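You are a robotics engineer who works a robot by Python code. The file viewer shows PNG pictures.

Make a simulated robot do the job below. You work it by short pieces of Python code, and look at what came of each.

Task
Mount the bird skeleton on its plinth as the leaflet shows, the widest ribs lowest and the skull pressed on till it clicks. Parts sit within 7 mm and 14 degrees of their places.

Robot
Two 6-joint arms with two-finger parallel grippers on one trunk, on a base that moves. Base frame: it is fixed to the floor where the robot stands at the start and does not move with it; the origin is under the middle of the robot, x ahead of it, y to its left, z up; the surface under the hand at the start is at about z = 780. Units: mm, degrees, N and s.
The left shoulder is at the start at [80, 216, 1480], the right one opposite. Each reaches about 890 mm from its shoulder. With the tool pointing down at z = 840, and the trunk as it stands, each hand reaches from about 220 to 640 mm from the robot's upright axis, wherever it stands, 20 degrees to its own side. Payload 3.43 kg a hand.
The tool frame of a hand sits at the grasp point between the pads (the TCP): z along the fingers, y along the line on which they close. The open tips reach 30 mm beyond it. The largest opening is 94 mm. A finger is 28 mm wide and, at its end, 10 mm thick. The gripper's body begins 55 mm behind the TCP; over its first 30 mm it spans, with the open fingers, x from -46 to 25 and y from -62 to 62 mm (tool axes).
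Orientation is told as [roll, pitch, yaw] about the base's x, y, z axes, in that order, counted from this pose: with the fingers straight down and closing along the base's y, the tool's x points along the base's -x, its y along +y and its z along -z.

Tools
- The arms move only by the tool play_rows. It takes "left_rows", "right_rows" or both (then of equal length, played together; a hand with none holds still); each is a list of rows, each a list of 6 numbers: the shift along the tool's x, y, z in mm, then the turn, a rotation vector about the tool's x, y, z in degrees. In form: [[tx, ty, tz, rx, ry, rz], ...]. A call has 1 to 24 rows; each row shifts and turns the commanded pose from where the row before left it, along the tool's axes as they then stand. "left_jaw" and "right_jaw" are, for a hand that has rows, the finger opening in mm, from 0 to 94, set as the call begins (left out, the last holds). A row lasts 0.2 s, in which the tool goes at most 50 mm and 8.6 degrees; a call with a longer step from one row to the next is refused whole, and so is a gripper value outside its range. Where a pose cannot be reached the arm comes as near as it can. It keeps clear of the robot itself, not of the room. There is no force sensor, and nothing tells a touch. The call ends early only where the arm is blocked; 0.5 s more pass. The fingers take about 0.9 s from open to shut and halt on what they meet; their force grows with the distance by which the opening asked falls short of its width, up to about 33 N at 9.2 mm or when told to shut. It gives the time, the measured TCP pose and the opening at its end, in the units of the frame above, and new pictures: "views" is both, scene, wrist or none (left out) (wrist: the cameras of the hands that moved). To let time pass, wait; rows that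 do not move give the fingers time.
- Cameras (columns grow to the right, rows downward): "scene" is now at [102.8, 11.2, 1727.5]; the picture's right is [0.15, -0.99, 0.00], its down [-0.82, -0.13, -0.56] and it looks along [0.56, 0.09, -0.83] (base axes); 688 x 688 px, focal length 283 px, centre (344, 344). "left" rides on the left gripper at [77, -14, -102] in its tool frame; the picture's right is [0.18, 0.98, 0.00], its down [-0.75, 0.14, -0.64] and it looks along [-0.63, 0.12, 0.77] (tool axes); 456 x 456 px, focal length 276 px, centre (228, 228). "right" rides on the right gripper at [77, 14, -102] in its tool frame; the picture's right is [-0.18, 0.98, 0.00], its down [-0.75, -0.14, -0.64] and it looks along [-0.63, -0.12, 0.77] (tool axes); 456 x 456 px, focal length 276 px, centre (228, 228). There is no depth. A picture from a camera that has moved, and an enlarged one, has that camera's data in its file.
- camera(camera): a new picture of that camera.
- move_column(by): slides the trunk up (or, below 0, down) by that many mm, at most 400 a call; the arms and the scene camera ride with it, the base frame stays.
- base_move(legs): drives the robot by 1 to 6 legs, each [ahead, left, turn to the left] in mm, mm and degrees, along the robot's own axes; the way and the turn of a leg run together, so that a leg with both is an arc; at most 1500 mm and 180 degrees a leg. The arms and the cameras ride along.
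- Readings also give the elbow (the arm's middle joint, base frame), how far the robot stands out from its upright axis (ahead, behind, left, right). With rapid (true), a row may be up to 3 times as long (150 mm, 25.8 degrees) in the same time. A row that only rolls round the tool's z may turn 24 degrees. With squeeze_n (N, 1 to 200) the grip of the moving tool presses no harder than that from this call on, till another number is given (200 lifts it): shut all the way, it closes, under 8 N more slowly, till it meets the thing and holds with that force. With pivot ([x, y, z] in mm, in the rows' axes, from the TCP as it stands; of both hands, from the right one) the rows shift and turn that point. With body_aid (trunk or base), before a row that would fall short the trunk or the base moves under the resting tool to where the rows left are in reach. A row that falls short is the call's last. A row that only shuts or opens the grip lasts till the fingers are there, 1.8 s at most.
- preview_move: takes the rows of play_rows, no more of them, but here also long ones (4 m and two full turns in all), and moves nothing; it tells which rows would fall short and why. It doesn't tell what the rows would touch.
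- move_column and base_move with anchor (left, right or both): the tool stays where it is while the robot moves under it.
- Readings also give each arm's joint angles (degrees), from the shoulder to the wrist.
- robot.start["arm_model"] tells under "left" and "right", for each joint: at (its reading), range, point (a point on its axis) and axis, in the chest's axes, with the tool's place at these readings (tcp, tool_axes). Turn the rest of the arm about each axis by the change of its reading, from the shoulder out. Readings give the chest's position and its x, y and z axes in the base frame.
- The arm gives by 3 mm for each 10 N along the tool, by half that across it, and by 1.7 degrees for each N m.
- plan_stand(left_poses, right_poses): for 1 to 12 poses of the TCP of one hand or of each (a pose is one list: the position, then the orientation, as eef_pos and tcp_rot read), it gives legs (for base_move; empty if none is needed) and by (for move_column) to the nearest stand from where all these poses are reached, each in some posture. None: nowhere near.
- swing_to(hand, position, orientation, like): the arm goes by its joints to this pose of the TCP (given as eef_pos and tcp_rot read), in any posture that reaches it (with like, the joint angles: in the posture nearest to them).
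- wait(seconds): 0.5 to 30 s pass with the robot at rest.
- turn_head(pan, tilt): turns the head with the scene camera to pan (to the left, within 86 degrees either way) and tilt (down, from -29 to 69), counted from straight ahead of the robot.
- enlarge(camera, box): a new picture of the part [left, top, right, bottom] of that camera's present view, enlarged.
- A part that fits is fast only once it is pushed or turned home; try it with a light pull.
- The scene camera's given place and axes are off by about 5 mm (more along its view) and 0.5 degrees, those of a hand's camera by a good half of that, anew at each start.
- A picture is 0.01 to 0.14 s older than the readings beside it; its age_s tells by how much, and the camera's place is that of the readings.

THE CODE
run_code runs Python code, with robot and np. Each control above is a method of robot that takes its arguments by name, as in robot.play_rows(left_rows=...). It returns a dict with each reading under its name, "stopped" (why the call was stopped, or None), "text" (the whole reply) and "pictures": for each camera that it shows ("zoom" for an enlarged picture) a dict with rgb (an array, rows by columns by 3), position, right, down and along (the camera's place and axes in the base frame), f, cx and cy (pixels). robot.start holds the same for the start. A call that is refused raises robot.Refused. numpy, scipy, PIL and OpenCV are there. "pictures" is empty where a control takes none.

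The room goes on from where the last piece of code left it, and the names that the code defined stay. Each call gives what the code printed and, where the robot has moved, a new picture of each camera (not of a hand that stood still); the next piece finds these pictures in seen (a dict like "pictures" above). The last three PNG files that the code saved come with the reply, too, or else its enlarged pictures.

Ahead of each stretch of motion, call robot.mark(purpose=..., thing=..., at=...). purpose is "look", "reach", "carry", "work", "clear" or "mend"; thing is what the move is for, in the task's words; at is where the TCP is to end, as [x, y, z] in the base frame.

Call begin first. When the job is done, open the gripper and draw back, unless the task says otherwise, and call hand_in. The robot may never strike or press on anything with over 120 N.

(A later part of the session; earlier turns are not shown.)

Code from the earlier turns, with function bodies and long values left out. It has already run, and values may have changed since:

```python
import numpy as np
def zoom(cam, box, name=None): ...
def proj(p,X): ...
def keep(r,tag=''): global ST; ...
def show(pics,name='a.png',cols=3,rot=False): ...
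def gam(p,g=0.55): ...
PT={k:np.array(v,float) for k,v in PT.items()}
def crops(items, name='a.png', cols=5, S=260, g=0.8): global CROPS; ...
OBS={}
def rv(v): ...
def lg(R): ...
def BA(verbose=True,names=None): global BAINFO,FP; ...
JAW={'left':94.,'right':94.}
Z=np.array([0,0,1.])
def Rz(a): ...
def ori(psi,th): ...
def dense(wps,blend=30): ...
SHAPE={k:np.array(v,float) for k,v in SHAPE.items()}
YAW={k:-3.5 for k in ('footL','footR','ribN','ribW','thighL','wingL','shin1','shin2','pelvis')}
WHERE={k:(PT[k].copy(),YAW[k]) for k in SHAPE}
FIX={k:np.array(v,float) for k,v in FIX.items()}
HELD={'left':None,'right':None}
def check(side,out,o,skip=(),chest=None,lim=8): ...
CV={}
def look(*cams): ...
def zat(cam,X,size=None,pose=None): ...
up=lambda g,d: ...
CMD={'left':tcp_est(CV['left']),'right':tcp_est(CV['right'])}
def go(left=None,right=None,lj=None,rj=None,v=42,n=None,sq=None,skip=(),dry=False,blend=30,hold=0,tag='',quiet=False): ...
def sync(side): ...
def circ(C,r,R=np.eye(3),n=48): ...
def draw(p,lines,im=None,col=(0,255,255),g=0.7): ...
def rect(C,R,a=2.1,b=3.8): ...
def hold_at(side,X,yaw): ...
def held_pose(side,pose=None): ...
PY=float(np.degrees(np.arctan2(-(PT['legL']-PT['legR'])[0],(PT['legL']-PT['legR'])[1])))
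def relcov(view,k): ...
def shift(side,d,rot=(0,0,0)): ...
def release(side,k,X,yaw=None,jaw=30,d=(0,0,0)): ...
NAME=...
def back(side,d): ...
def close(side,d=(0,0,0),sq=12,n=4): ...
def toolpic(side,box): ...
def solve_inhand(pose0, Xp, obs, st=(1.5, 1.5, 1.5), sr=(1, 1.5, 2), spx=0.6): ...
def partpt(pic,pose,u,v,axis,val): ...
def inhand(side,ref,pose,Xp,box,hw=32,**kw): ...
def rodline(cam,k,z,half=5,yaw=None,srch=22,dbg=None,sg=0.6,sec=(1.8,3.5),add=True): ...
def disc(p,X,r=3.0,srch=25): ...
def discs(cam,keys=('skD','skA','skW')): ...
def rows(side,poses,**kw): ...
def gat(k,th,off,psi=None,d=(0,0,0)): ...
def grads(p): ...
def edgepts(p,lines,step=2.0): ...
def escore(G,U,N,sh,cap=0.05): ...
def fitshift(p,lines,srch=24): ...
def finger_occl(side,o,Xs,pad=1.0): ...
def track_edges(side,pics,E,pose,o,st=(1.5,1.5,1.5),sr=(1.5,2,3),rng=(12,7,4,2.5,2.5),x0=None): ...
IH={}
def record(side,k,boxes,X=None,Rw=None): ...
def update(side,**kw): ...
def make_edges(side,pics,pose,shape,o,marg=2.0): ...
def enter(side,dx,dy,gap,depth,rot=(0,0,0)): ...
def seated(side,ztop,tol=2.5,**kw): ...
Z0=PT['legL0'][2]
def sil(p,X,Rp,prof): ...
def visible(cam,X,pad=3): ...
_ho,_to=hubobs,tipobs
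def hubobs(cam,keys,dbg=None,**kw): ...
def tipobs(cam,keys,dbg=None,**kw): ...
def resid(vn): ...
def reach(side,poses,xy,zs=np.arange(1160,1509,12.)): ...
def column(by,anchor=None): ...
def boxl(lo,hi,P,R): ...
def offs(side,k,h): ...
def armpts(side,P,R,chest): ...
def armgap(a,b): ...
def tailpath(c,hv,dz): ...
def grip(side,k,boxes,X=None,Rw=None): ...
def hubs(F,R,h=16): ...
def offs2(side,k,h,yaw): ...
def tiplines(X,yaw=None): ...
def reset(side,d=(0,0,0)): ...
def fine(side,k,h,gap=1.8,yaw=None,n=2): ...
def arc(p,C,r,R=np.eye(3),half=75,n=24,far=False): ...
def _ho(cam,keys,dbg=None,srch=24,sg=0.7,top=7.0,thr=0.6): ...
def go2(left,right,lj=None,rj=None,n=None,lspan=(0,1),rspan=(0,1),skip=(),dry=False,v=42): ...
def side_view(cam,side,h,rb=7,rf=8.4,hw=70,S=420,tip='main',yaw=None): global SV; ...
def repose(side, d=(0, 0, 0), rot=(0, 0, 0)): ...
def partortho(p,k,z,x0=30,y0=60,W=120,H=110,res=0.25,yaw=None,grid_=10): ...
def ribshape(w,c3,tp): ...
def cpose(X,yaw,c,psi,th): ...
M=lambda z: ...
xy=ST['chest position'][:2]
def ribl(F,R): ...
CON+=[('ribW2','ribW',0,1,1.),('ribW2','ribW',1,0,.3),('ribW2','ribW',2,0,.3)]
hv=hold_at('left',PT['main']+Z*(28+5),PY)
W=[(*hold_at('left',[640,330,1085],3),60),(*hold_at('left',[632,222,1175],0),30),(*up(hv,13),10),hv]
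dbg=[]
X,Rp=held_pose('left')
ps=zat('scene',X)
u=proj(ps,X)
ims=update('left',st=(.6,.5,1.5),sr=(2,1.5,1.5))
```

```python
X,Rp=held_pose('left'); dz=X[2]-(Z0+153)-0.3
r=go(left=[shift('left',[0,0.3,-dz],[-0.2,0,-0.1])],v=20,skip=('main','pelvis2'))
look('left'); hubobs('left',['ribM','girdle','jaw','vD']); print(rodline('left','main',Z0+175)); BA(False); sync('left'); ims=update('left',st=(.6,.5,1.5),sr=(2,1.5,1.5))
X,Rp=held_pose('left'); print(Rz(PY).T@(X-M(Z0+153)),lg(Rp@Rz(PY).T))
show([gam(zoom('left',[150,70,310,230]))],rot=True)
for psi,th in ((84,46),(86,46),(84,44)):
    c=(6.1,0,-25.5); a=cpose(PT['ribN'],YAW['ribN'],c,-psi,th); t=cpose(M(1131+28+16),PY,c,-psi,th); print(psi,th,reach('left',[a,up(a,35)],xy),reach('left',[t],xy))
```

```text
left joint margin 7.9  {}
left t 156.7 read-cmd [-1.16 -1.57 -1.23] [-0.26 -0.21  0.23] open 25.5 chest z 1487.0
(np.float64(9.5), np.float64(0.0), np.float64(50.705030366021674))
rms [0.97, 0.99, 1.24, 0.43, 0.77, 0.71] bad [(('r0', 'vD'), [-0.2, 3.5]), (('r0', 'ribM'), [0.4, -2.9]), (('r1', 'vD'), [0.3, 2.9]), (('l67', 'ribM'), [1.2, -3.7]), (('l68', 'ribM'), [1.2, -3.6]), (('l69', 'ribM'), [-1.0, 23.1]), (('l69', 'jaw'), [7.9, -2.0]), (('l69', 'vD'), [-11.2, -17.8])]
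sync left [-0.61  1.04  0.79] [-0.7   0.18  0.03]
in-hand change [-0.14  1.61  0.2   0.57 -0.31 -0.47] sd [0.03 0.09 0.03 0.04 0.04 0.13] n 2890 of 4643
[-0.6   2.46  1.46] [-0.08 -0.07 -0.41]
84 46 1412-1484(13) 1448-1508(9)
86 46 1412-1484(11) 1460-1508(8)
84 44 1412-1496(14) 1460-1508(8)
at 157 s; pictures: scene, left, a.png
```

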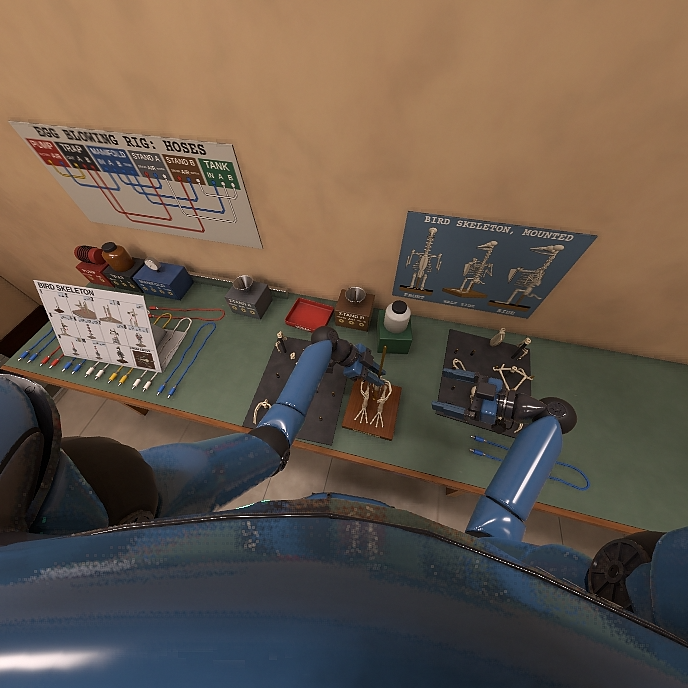

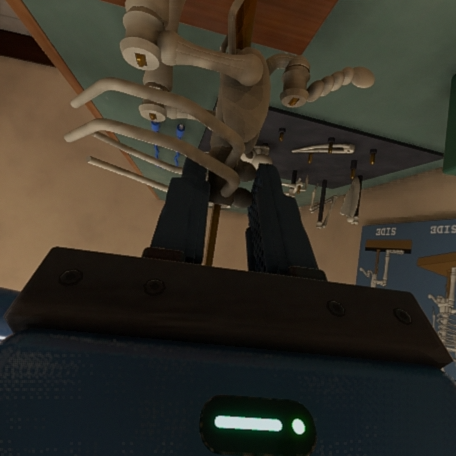

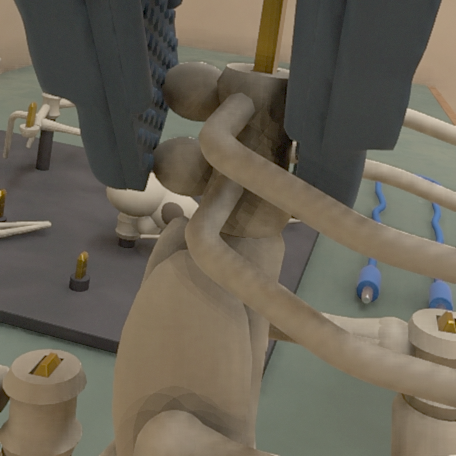

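```python
for k in ('ribM','jaw','vD','girdle'): OBS.pop(('l69',k),None)
BA(False); sync('left')
release('left','ribW',M(Z0+153),jaw=40)
for k in ('ribM','vD','vC','girdle','jaw'): WHERE[k]=(PT[k].copy(),YAW[k])
gN=cpose(PT['ribN'],YAW['ribN'],(6.1,0,-25.5),-85,45)
gM=cpose(PT['ribM'],YAW['ribM'],(-24,0,-33),0,41); print(gM[0],PT['ribM'])
robot.mark(purpose='reach',thing='middle ribs',at=gM[0].round(1).tolist())
LW=[(*back('left',70),30),(np.array([575.,420,960]),ori(-85,45),60),up(gN,45)]
RW=[(np.array([585.,-210,975]),ori(22,50),70),up(gM,42)]
go2(LW,RW,lj=44,rj=90,dry=True)
```

```text
rms [0.86, 0.88, 0.45, 0.51, 0.75, 0.41] bad []
sync left [ 0.21 -2.84 -0.9 ] [ 0.38 -0.44  0.17]
released 157.8 40.5
[ 613.23 -301.16  822.5 ] [ 645.97 -307.22  824.23]
left joint margin 9.7  {}
right joint margin 6.9  {}
rows 15 arm gap 168 at 0 every row is in reach
at 158 s; pictures: scene, left
```

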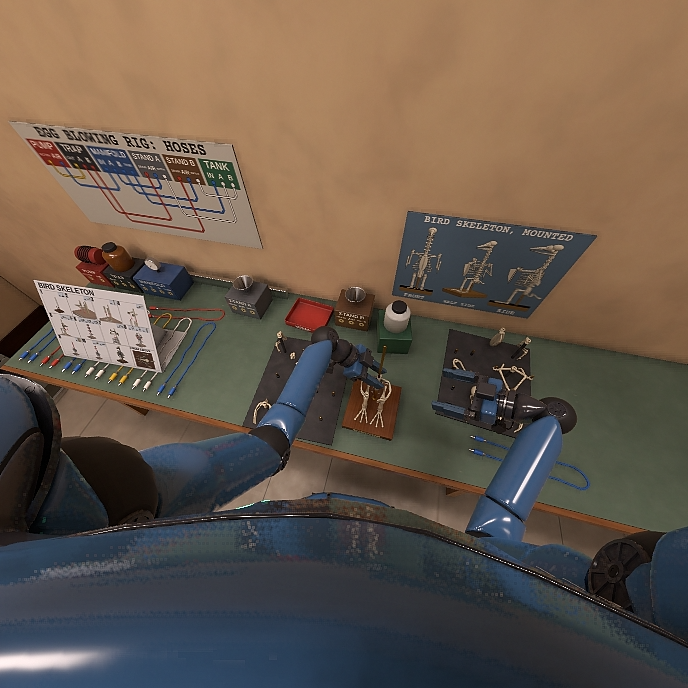

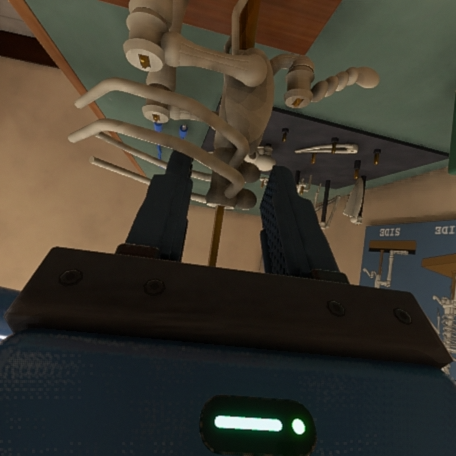

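```python
go2(LW,RW,lj=44,rj=90)
look('right','left','scene'); dbg=[]; hubobs('right',['ribM','vD','girdle'],dbg); hubobs('left',['ribN','vA'],dbg); _to('scene',['main'],dbg,srch=10); hubobs('scene',['vB','vA','vC','vD','girdle','jaw'],srch=10); discs('scene')
BA(False); sync('right'); sync('left'); print(resid(CV['scene']))
crops(dbg,'b.png',S=140,g=1,cols=9)
F=PT['ribM']; Rw=Rz(YAW['ribM'])@rv([0,-2.6,0])
def barl(F,R,w,c3): return [np.array([[0,sg*8,z],[0.5,sg*w*.71,z-1.5],[-24,sg*w,z-4.5],[-49,sg*c3,z-8],[-64,sg*15.6,z-9]])@R.T+F for z in (-7,-21) for sg in (1,-1)]
p=zat('right',F+[-30,5,-15],230); p2=zat('right',F-Z*14); show([draw(p,barl(F,Rw,35.5,30.5)),draw(p2,ribl(F,Rw))],rot=True)
```

```text
left joint margin 9.7  {}
right joint margin 6.9  {}
rows 15 arm gap 168 at 0 every row is in reach
left t 161.8 read-cmd [ 1.89 -0.44 -0.68] [ 0.09  0.29 -0.38] open 44.3
right t 161.8 read-cmd [ 1.87  1.66 -0.7 ] [ 0.26 -0.25 -0.14] open 89.6
discs ['skD', 'skA', 'skW']
rms [0.86, 0.88, 0.44, 0.51, 0.75, 0.42] bad []
sync right [ 1.82  1.39 -1.2 ] [ 0.22 -0.29 -0.05]
sync left [ 1.08  0.2  -0.45] [ 0.    0.29 -0.31]
{'main': [0.0, 0.3], 'vB': [0.0, 0.1], 'vA': [0.0, 0.1], 'vC': [-0.2, 0.1], 'vD': [-0.2, -0.1], 'girdle': [0.1, 0.1], 'jaw': [0.4, -0.1], 'skD': [-0.2, -0.2], 'skA': [0.0, -0.0], 'skW': [-0.1, 0.0]}
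at 162 s; pictures: scene, right, left, b.png, a.png
```

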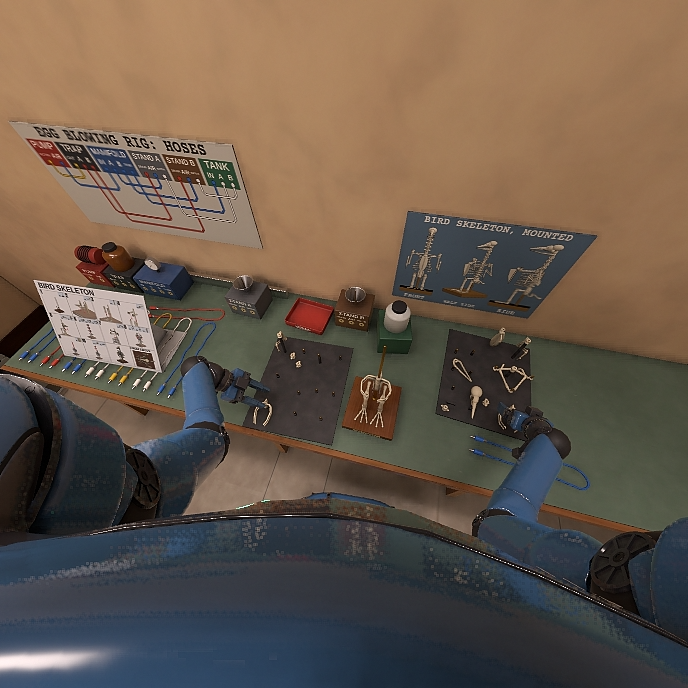

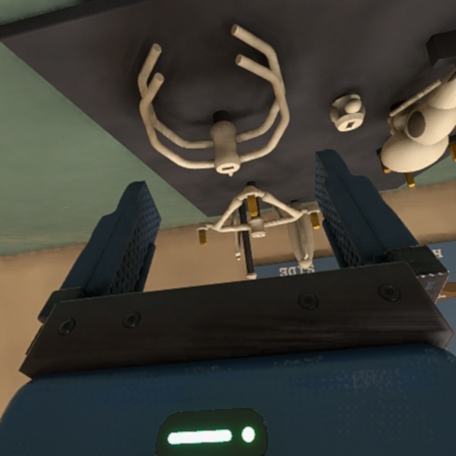

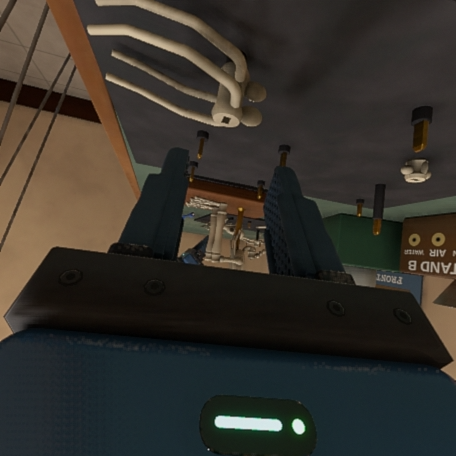

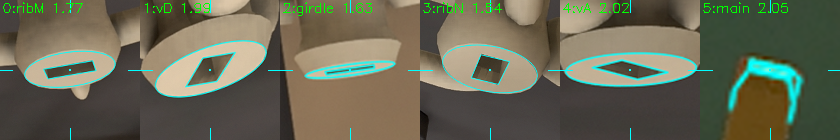

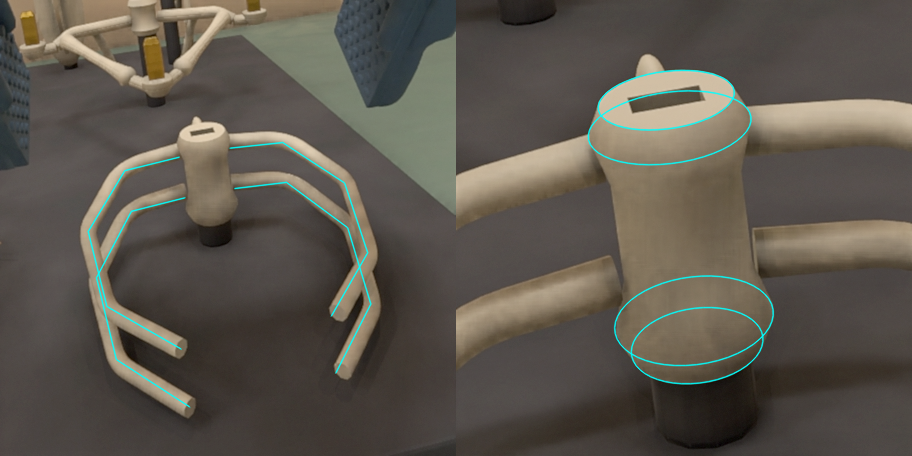

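```python
gM=cpose(PT['ribM'],YAW['ribM'],(-24.5,0,-32.5),0,41)
r=go(right=[gM],v=18,skip=('ribM','post_ribM'))
look('right'); dbg=[]; hubobs('right',['ribM','vD'],dbg,srch=16); BA(False); sync('right')
F=PT['ribM']; P,R=CMD['right']; o=R.T@(F+Rw@[-24,0,-18]-P); print(o,(P+R@[13.5,0,29.7])[2])
p=zat('right',F+[-30,5,-15],260); show([draw(p,barl(F,Rw,35.5,30.5))],rot=True); crops(dbg,'b.png',S=140,g=1,cols=9)
```

```text
right joint margin 17.4  {'tipA': (4.2, 'bench', 0.9), 'tipB': (4.2, 'bench', 0.9)}
right t 162.8 read-cmd [-0.42 -0.35  0.15] [-0.41  0.28  0.01] open 89.6 chest z 1488.5
rms [0.86, 0.89, 0.44, 0.48, 0.75, 0.42] bad []
sync right [ 0.24 -1.2   2.04] [-0.46  0.17 -0.08]
[ 5.37  1.47 21.74] 793.806851847611
at 163 s; pictures: scene, right, a.png, b.png
```

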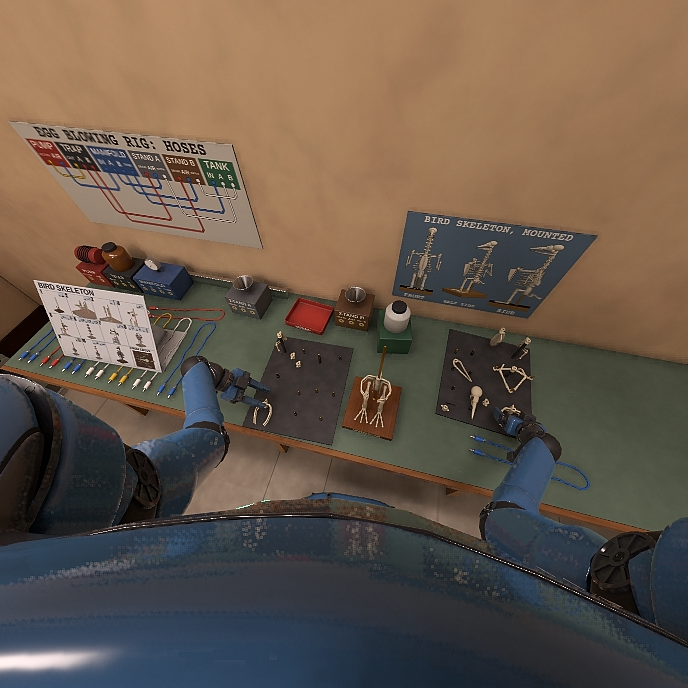

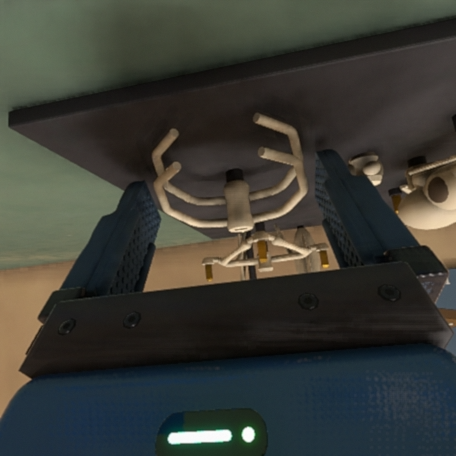

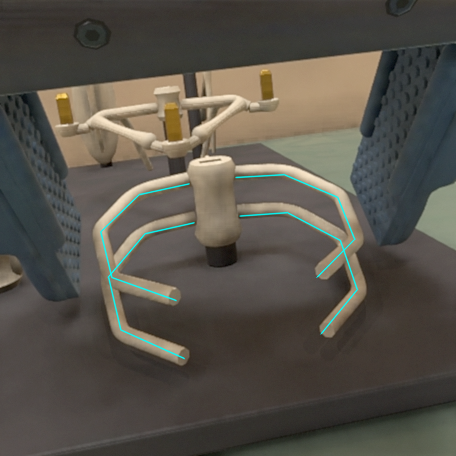

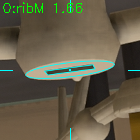

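```python
pre=[toolpic('right',[140,100,320,280])]; P,R=CMD['right']; pose0=(R.T@(F-P),R.T@Rw); E0=make_edges('right',pre,pose0,SHAPE['ribM'],89.6)
close('right',Rz(YAW['ribM'])@[0,1.3,-1.6],sq=22)
look('right'); dbg=[]; hubobs('right',['vD'],dbg,srch=16)
PT['ribM2']=PT['ribM'].copy(); YAW['ribM2']=YAW['ribM']; CON+=[('ribM2','ribM',0,0,.4),('ribM2','ribM',1,0,.4),('ribM2','ribM',2,0,.25)]
_ho('right',['ribM2'],dbg,srch=20); BA(False); sync('right'); print(PT['ribM2']-PT['ribM'])
P,R=CMD['right']; poseA=(R.T@(PT['ribM2']-P),R.T@Rw)
x0=np.r_[pose0[1].T@(poseA[0]-pose0[0]),0,0,0]
poseB,ims,x=track_edges('right',[toolpic('right',[140,100,320,280])],E0,pose0,ST['right_opening'],st=(1.5,2,2),x0=x0)
print('A',poseA[0],'B',poseB[0],'diff part axes',pose0[1].T@(poseB[0]-poseA[0]),lg(poseA[1].T@poseB[1]))
show(ims,rot=True); crops(dbg,'b.png',S=140,g=1,cols=9)
```

```text
closed 164.0 75.1
rms [0.86, 0.9, 0.44, 0.49, 0.76, 0.43] bad []
sync right [-0.55  0.25 -1.5 ] [0.04 0.02 0.04]
[0.14 0.13 0.28]
in-hand change [ 0.7  -1.27  3.52 -0.02  0.07  0.1 ] sd [0.11 0.06 0.04 0.07 0.07 0.08] n 1952 of 2245
A [-27.38   0.05  20.34] B [-27.34   0.05  20.18] diff part axes [-0.13  0.    0.1 ] [0.02 0.09 0.14]
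at 164 s; pictures: scene, right, a.png, b.png
```

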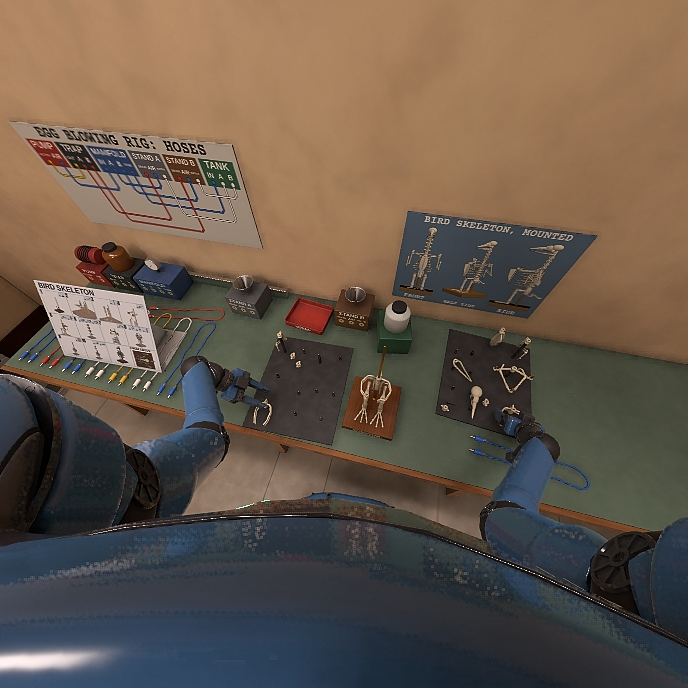

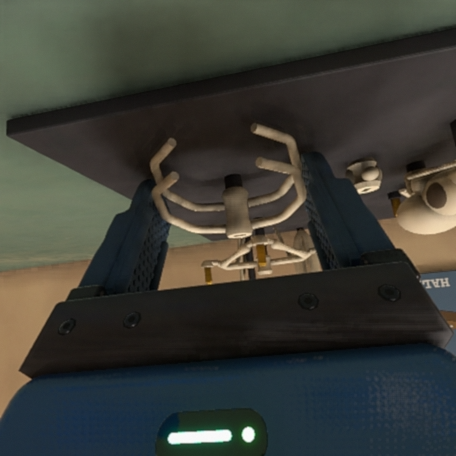

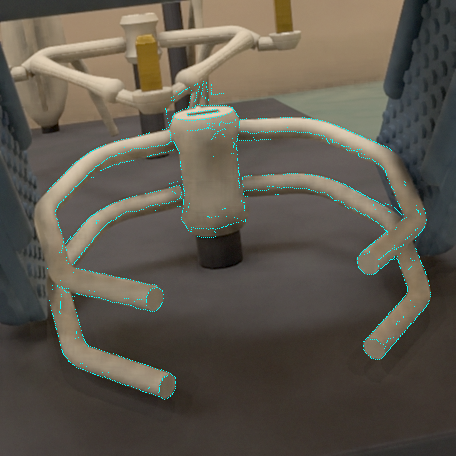

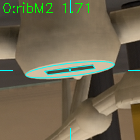

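```python
import inspect
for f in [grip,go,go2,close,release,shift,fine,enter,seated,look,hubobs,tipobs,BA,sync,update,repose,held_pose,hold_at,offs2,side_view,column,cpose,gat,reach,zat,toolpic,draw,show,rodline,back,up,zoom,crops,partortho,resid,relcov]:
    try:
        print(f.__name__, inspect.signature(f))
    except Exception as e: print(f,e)
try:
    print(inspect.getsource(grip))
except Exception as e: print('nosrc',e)
print({k:np.round(v,1) for k,v in PT.items()})
print(YAW); print(HELD); print(JAW); print(SHAPE.keys())
from PIL import Image
Image.fromarray(seen['right']['rgb']).save('a.png')
```

```text
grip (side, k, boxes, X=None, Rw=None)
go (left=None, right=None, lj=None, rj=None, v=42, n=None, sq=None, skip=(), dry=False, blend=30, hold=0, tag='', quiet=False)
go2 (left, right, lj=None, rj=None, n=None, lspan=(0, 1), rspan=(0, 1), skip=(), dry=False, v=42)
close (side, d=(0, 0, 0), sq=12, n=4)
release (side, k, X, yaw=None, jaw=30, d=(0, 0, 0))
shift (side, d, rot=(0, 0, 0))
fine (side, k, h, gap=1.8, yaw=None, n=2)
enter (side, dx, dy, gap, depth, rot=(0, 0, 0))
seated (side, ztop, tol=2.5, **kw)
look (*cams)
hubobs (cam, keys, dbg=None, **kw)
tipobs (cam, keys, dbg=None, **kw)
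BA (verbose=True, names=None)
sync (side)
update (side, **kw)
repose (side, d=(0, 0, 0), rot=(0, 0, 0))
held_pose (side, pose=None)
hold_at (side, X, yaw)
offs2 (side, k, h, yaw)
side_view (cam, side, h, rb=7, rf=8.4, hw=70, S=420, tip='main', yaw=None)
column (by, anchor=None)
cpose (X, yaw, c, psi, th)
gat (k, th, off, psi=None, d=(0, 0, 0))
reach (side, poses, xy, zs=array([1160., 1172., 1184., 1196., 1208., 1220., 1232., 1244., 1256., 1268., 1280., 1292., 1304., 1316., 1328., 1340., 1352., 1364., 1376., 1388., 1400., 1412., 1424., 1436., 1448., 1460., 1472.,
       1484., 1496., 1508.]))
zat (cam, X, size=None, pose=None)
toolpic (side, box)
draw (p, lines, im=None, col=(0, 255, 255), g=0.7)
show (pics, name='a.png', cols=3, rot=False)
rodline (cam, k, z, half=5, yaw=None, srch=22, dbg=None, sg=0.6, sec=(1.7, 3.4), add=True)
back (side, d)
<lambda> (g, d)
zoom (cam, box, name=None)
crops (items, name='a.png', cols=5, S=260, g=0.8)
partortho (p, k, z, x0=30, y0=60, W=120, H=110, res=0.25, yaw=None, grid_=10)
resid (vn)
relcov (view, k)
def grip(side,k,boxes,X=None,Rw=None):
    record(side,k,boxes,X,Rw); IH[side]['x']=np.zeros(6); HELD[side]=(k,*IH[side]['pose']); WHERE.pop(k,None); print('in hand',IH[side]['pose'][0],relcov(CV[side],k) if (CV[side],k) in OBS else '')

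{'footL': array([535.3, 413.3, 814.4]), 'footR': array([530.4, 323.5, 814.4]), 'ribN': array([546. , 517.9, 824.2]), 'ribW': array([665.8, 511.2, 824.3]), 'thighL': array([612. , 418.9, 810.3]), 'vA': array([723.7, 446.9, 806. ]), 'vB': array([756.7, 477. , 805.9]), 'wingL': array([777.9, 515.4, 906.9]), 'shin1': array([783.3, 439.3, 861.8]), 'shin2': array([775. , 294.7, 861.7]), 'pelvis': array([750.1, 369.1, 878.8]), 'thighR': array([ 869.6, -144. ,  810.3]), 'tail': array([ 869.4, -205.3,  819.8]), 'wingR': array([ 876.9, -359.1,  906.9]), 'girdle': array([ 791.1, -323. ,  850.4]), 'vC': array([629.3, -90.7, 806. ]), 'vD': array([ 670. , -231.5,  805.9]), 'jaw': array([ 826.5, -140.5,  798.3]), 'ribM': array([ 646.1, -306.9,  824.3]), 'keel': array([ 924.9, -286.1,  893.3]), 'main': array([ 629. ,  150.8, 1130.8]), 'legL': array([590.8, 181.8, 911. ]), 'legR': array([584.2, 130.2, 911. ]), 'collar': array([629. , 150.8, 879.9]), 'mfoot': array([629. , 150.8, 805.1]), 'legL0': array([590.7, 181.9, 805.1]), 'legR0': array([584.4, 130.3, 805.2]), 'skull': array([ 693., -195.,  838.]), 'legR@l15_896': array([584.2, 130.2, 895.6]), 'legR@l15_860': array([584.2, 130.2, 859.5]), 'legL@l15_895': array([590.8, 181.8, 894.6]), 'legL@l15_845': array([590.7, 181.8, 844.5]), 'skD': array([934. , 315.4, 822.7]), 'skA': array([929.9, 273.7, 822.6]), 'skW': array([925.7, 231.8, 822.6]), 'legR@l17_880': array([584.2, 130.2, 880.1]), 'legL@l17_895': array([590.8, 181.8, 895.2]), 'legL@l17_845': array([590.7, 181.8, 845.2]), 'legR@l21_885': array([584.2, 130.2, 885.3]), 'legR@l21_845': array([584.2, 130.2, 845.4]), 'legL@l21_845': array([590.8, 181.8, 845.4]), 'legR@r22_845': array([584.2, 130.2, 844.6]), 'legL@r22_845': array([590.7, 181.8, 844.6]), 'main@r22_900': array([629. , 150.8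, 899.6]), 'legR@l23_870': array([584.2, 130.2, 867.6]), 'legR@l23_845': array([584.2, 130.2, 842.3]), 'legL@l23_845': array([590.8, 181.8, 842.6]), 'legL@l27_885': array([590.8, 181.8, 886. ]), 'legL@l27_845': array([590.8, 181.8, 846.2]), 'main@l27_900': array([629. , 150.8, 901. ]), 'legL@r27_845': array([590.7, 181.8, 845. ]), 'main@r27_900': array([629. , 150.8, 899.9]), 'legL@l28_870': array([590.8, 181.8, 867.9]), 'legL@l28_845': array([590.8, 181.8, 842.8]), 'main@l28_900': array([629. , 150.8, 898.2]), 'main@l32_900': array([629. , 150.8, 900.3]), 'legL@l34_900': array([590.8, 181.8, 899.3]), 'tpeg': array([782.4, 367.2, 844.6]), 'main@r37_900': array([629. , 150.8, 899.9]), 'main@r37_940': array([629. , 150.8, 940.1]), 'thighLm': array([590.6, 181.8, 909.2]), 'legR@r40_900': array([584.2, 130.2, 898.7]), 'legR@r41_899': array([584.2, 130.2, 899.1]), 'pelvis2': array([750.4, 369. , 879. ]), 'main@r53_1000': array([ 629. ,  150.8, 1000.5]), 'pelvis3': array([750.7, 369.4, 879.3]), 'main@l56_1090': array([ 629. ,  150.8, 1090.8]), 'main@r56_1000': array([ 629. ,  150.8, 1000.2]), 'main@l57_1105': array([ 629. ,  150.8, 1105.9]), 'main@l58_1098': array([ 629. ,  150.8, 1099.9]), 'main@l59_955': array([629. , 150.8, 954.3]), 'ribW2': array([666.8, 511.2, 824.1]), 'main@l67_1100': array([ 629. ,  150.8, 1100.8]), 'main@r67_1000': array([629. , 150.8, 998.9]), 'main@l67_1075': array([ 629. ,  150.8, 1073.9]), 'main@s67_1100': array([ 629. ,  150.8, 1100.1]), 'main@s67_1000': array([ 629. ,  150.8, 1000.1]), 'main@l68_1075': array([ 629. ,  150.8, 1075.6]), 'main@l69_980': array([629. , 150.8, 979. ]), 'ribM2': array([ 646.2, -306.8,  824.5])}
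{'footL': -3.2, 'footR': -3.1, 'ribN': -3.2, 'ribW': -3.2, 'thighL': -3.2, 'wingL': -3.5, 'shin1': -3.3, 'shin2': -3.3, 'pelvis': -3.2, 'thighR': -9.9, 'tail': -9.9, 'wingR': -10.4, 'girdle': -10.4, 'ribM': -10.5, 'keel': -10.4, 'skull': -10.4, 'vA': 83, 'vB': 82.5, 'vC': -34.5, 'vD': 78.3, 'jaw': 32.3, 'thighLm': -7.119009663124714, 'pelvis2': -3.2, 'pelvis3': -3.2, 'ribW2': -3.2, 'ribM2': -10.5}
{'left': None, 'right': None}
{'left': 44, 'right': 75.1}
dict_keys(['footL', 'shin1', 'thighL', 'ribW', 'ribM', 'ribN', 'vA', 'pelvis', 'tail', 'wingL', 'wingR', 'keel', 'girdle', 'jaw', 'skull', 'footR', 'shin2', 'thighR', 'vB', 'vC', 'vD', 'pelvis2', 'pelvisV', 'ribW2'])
at 164 s; pictures: a.png
```

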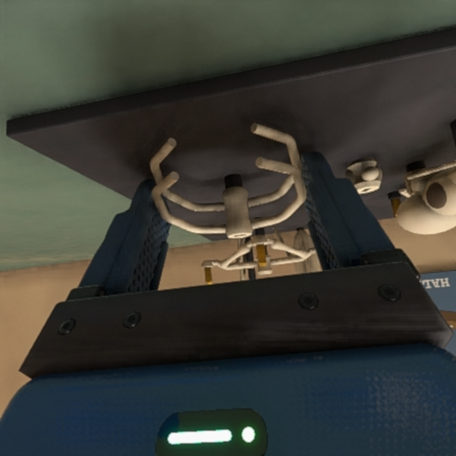

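```python
Image.fromarray(seen['right']['rgb'][:8,:8]).save('a.png')
```

```text
at 164 s; pictures: a.png
```

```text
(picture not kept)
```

```python
print(NAME)
Image.fromarray(seen['right']['rgb'][:8,:8]).save('a.png')
```

```text
{'footL': 'foot', 'footR': 'foot', 'shin1': 'shin', 'shin2': 'shin', 'thighL': 'thigh', 'thighR': 'thigh', 'pelvis': 'pelvis', 'tail': 'tail', 'ribW': 'widest ribs', 'ribM': 'middle ribs', 'ribN': 'narrowest ribs', 'girdle': 'shoulder girdle', 'wingL': 'wing', 'wingR': 'wing', 'keel': 'breastbone', 'vA': 'neck vertebra', 'vB': 'neck vertebra', 'vC': 'neck vertebra', 'vD': 'neck vertebra', 'jaw': 'lower jaw', 'skull': 'skull', 'pelvis2': 'pelvis with tail'}
at 164 s; pictures: a.png
```

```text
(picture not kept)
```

```python
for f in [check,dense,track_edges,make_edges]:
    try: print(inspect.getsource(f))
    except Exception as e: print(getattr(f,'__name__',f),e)
print(WHERE); print(FIX if len(str(FIX))<1500 else list(FIX.keys()) if isinstance(FIX,dict) else len(FIX))
Rw=Rz(YAW['ribM'])@rv([0,-2.6,0])
grip('right','ribM',[[140,100,320,280]],X=PT['ribM2'],Rw=Rw)
print(CMD, ST['chest position'])
hv=hold_at('right',PT['main']+Z*(28+5),PY); print(hv[0], reach('right',[hv,hold_at('right',M(Z0+181),PY)],ST['chest position'][:2]))
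I=IH['right']; 
p=I['pics'][0]; L=[np.array([a,b])@I['pose'][1].T+I['pose'][0] for a,b in zip(*I['E'][0])] 
show([gam(p,.8)])
```

```text
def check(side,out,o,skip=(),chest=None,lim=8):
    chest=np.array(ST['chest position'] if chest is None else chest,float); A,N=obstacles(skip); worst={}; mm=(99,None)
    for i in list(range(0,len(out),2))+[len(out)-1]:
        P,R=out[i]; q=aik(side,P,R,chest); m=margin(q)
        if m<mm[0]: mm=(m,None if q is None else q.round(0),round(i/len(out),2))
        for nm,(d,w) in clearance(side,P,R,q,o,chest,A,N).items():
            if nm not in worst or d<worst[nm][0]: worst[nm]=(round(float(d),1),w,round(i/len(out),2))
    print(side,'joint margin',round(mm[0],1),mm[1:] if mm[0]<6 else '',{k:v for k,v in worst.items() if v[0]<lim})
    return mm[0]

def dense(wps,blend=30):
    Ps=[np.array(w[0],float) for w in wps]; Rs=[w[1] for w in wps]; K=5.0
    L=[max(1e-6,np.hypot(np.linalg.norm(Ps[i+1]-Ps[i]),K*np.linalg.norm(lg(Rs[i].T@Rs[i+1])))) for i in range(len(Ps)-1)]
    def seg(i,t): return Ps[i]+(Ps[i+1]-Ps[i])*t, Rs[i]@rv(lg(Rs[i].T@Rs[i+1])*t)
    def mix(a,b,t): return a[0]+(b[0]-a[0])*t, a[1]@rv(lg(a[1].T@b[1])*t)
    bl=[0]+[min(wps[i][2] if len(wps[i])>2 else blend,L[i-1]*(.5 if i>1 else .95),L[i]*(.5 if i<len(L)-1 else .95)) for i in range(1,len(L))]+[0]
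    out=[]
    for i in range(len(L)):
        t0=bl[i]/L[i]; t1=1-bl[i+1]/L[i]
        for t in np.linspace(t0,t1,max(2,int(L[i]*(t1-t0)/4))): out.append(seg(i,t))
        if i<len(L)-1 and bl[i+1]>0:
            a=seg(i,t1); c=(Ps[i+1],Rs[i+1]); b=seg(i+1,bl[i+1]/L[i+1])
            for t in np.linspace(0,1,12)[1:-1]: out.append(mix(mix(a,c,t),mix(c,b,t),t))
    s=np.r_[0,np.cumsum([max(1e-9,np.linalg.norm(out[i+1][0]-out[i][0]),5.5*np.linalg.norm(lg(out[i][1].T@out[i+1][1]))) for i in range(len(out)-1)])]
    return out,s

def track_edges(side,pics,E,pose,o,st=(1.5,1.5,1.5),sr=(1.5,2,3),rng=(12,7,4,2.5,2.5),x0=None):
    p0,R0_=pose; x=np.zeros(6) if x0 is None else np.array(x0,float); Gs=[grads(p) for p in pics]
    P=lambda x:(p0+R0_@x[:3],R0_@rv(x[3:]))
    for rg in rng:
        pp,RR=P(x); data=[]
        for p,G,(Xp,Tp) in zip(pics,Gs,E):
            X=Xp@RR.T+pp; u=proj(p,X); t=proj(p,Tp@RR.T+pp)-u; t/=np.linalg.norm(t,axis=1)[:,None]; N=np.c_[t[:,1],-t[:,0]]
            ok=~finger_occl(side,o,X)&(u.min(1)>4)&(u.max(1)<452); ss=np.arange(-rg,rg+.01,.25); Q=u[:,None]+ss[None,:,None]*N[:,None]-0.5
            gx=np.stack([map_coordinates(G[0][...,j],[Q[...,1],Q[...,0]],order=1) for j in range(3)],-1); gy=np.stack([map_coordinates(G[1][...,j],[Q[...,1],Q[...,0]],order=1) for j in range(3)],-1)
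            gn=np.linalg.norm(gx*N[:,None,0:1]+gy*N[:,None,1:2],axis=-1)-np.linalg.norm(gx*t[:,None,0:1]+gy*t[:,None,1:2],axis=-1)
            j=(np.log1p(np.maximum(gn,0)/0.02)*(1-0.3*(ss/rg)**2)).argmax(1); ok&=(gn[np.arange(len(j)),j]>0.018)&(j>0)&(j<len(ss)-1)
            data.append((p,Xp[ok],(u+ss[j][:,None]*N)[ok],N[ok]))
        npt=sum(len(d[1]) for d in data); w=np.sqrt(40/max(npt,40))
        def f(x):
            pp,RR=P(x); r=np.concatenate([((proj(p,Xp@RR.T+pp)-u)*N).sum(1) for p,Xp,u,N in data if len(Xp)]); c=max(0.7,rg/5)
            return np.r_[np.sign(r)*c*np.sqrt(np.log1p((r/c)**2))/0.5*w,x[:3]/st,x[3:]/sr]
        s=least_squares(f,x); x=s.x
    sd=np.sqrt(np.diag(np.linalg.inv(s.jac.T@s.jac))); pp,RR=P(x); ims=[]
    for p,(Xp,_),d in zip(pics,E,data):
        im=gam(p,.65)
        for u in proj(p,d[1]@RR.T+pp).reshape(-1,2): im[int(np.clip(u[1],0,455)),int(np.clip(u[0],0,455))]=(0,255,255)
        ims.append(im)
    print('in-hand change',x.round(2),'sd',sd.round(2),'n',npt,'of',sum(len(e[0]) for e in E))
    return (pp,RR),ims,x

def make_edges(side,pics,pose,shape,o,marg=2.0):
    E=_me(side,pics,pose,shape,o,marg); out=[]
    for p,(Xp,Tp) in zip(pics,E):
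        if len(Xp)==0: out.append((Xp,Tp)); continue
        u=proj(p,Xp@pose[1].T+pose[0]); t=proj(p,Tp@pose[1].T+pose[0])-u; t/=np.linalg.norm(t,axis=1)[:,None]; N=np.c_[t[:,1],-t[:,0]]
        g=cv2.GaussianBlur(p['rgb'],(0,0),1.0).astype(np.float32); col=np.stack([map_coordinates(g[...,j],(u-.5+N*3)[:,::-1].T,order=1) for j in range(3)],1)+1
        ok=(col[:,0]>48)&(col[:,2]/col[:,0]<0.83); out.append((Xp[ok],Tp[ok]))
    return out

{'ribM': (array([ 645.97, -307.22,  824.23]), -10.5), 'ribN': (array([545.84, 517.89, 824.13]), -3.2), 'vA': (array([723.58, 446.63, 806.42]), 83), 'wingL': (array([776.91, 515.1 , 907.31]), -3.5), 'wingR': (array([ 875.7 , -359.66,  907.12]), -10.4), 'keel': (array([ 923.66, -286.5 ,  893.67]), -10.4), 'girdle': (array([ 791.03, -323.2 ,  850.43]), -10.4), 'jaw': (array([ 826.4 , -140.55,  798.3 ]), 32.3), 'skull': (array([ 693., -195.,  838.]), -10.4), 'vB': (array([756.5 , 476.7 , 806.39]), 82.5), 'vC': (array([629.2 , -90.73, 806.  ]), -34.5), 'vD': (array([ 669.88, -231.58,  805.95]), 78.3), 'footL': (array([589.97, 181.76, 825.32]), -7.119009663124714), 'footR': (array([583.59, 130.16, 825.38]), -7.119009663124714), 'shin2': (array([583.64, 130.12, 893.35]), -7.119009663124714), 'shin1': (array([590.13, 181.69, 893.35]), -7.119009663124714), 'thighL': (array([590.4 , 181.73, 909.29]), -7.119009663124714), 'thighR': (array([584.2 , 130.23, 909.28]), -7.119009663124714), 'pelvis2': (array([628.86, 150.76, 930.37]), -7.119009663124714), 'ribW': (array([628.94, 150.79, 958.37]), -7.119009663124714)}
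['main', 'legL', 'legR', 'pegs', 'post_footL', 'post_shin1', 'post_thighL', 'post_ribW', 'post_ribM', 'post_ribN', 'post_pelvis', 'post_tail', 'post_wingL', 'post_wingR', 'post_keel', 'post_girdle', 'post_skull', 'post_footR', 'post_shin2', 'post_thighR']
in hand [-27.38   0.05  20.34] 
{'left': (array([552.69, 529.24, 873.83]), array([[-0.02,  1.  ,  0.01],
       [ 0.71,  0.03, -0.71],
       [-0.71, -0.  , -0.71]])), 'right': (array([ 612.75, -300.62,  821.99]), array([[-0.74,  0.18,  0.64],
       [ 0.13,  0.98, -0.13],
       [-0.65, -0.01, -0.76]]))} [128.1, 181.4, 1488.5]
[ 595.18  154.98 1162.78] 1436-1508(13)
at 164 s; pictures: a.png
```

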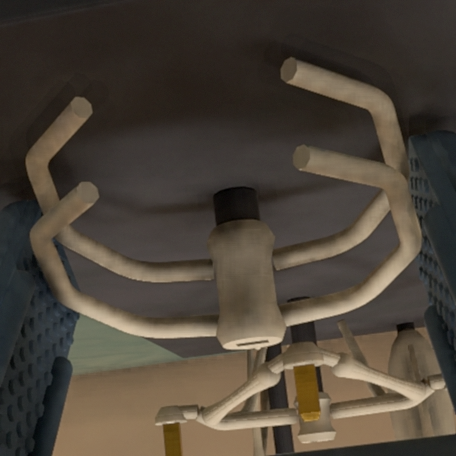

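```python
hv=hold_at('right',PT['main']+Z*(28+6),PY)
P0,R0c=CMD['right']
Rp=held_pose('right')[1]
w1=(P0+Z*55,R0c,20)
path=[w1,(*hold_at('right',[640,-200,1000],-9),60),(*hold_at('right',[630,60,1180],PY),40),(*up(hv,14),10),hv]
go(right=path,skip=('post_ribM',),dry=True)
```

```text
right joint margin 9.5  {'tipA': (2.8, 'bench', 0.0), 'tipB': (3.4, 'bench', 0.0), 'held': (-0.5, 'main', 0.99)}
rows 20 {'right': (628, array([16.2, 36.4, 27.9,  0.2,  0.7,  0.3]))} every row is in reach
at 164 s; pictures: scene
```

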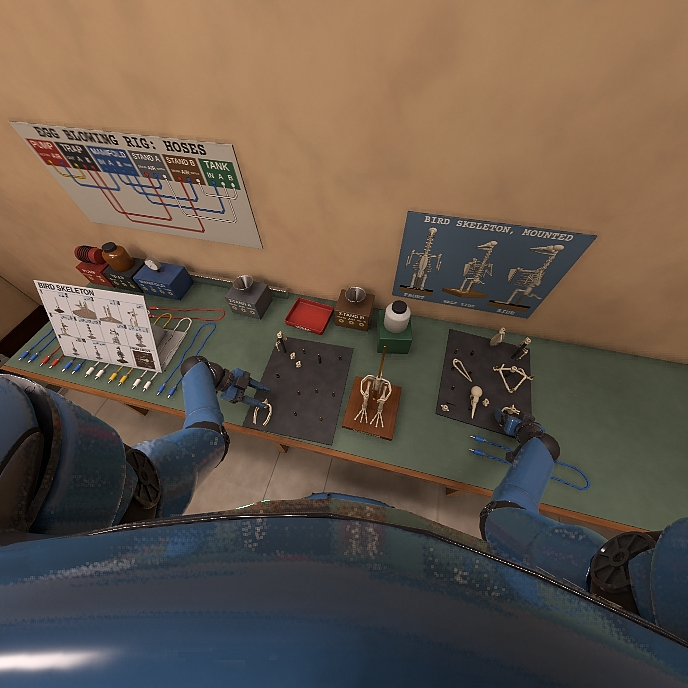

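```python
robot.mark(purpose='carry',thing='middle ribs',at=hold_at('right',M(Z0+181),PY)[0].round(1).tolist())
go(right=path,skip=('post_ribM',))
look('right','scene'); dbg=[]
tipobs('right',['main'],dbg); rodline('right','main',1100,dbg=dbg); rodline('right','main',1060,dbg=dbg)
tipobs('scene',['main'],dbg)
BA(False); sync('right'); ims=update('right',st=(1,.7,1),sr=(1.5,2,2))
print(offs2('right','main',28,PY))
crops(dbg,'b.png'); show(ims,'c.png',rot=True)
side_view('right','right',28)
```

```text
right joint margin 9.5  {'tipA': (2.8, 'bench', 0.0), 'tipB': (3.4, 'bench', 0.0), 'held': (-0.5, 'main', 0.99)}
right t 168.4 read-cmd [-3.58 -2.38  0.92] [ 0.2  -0.03  0.15] open 75.0 chest z 1488.5
rms [0.97, 0.9, 0.45, 0.49, 0.76, 0.42] bad []
sync right [-3.13 -1.96  1.4 ] [ 0.29 -0.07  0.24]
in-hand change [ 0.21  0.01 -0.13 -0.07 -0.01 -0.04] sd [0.12 0.06 0.04 0.07 0.08 0.09] n 1809 of 2062
(array([-2.62, -2.06,  7.28]), array([ 0.22, -0.04,  0.2 ]))
B px [216.62 264.79] tip px [259.73  84.74] per mm xyz [[3.4, 9.5], [28.8, -4.4], [3.3, 27.5]] ray [ 0.94 -0.07 -0.34] [ 0. -0.]
at 168 s; pictures: scene, right, b.png, c.png, a.png
```

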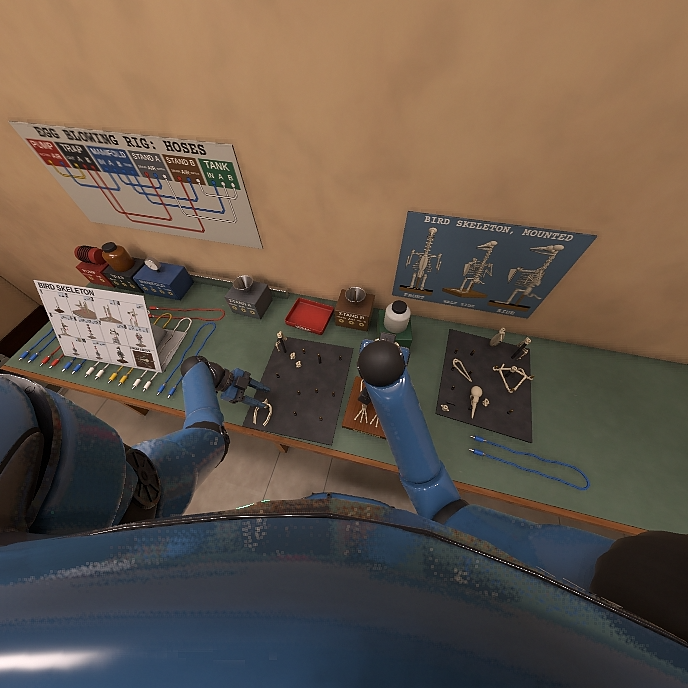

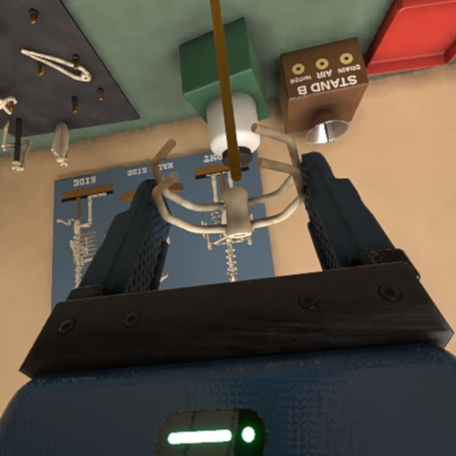

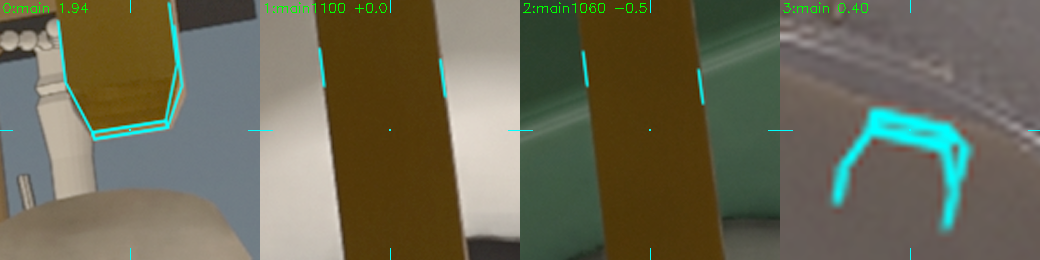

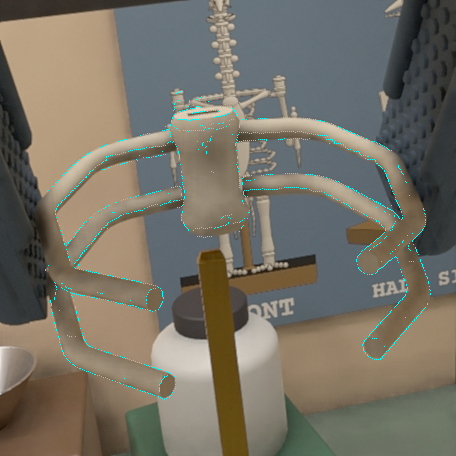

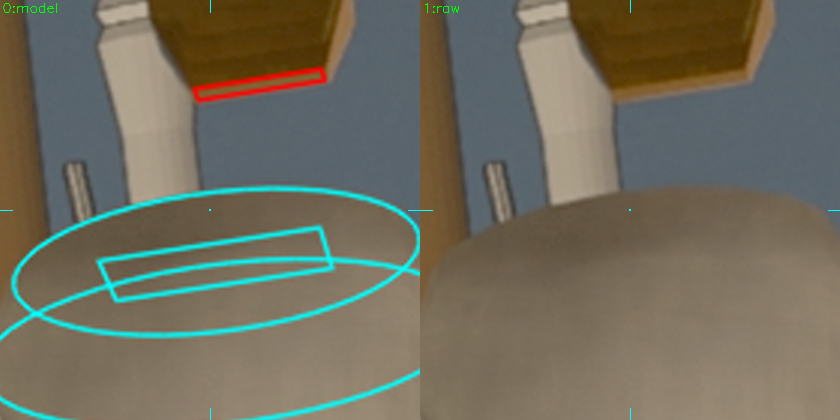

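```python
OBS.pop((CV['scene'],'main'),None)
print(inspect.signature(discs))
dbg=[]
try: discs('right',dbg=dbg)
except TypeError: discs('right')
hubobs('right',['keel','wingR','jaw'],dbg)
BA(False); sync('right'); print(resid(CV['right'])); print(relcov(CV['right'],'main'))
print(offs2('right','main',28,PY))
crops(dbg,'a.png') if dbg else None
```

```text
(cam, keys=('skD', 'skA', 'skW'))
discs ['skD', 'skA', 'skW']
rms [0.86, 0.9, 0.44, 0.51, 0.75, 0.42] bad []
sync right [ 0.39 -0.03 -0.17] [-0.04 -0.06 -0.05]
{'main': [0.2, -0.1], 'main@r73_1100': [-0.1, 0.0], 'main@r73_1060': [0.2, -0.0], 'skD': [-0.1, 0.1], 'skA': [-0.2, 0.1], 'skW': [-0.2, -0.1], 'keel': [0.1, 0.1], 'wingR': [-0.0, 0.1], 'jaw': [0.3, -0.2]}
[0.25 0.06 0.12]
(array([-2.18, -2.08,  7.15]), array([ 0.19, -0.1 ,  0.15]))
at 168 s; pictures: a.png
```

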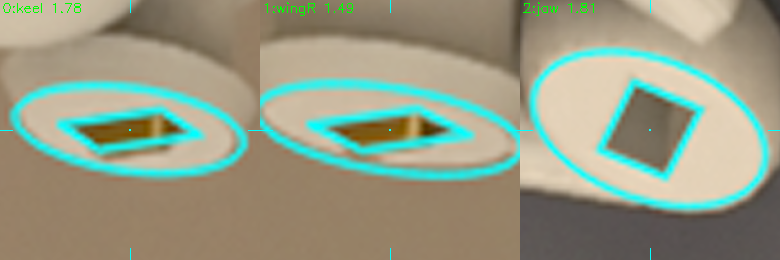

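```python
def meas(side,tip,h,hubs_=(),zs=(1100,1060),disc=True,upd=True,yaw=None,**kw):
    look(side); dbg=[]
    tipobs(side,[tip],dbg)
    for z in zs: rodline(side,tip,z,dbg=dbg)
    if disc: discs(side)
    hubobs(side,list(hubs_),dbg)
    BA(False); sync(side); ims=update(side,**dict(dict(st=(1,.7,1),sr=(1.5,2,2)),**kw)) if upd else []
    print('offs',offs2(side,tip,h,PY if yaw is None else yaw),relcov(CV[side],tip) if (CV[side],tip) in OBS else '')
    if dbg: crops(dbg,'b.png',S=200)
    if ims: show(ims,'c.png',rot=True)
fine('right','main',28,gap=2.2)
meas('right','main',28,['keel','wingR','jaw'])
side_view('right','right',28)
```

```text
right t 169.1 read-cmd [ 1.18 -0.75 -0.03] [ 0.13 -0.03  0.11] open 75.0  
discs ['skD', 'skA', 'skW']
rms [0.86, 0.9, 0.44, 0.49, 0.76, 0.42] bad []
sync right [ 0.64 -0.27  0.79] [ 0.19 -0.14  0.15]
in-hand change [ 0.25  0.04 -0.16 -0.08 -0.03 -0.02] sd [0.12 0.06 0.04 0.07 0.08 0.09] n 1819 of 2062
offs (array([0.76, 0.03, 3.13]), array([ 0.2 , -0.14,  0.17])) [0.24 0.06 0.11]
B px [216.61 264.81] tip px [202.77 171.81] per mm xyz [[3.4, 9.4], [28.8, -4.4], [3.3, 27.5]] ray [ 0.94 -0.07 -0.34] [ 0. -0.]
at 169 s; pictures: scene, right, b.png, c.png, a.png
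```

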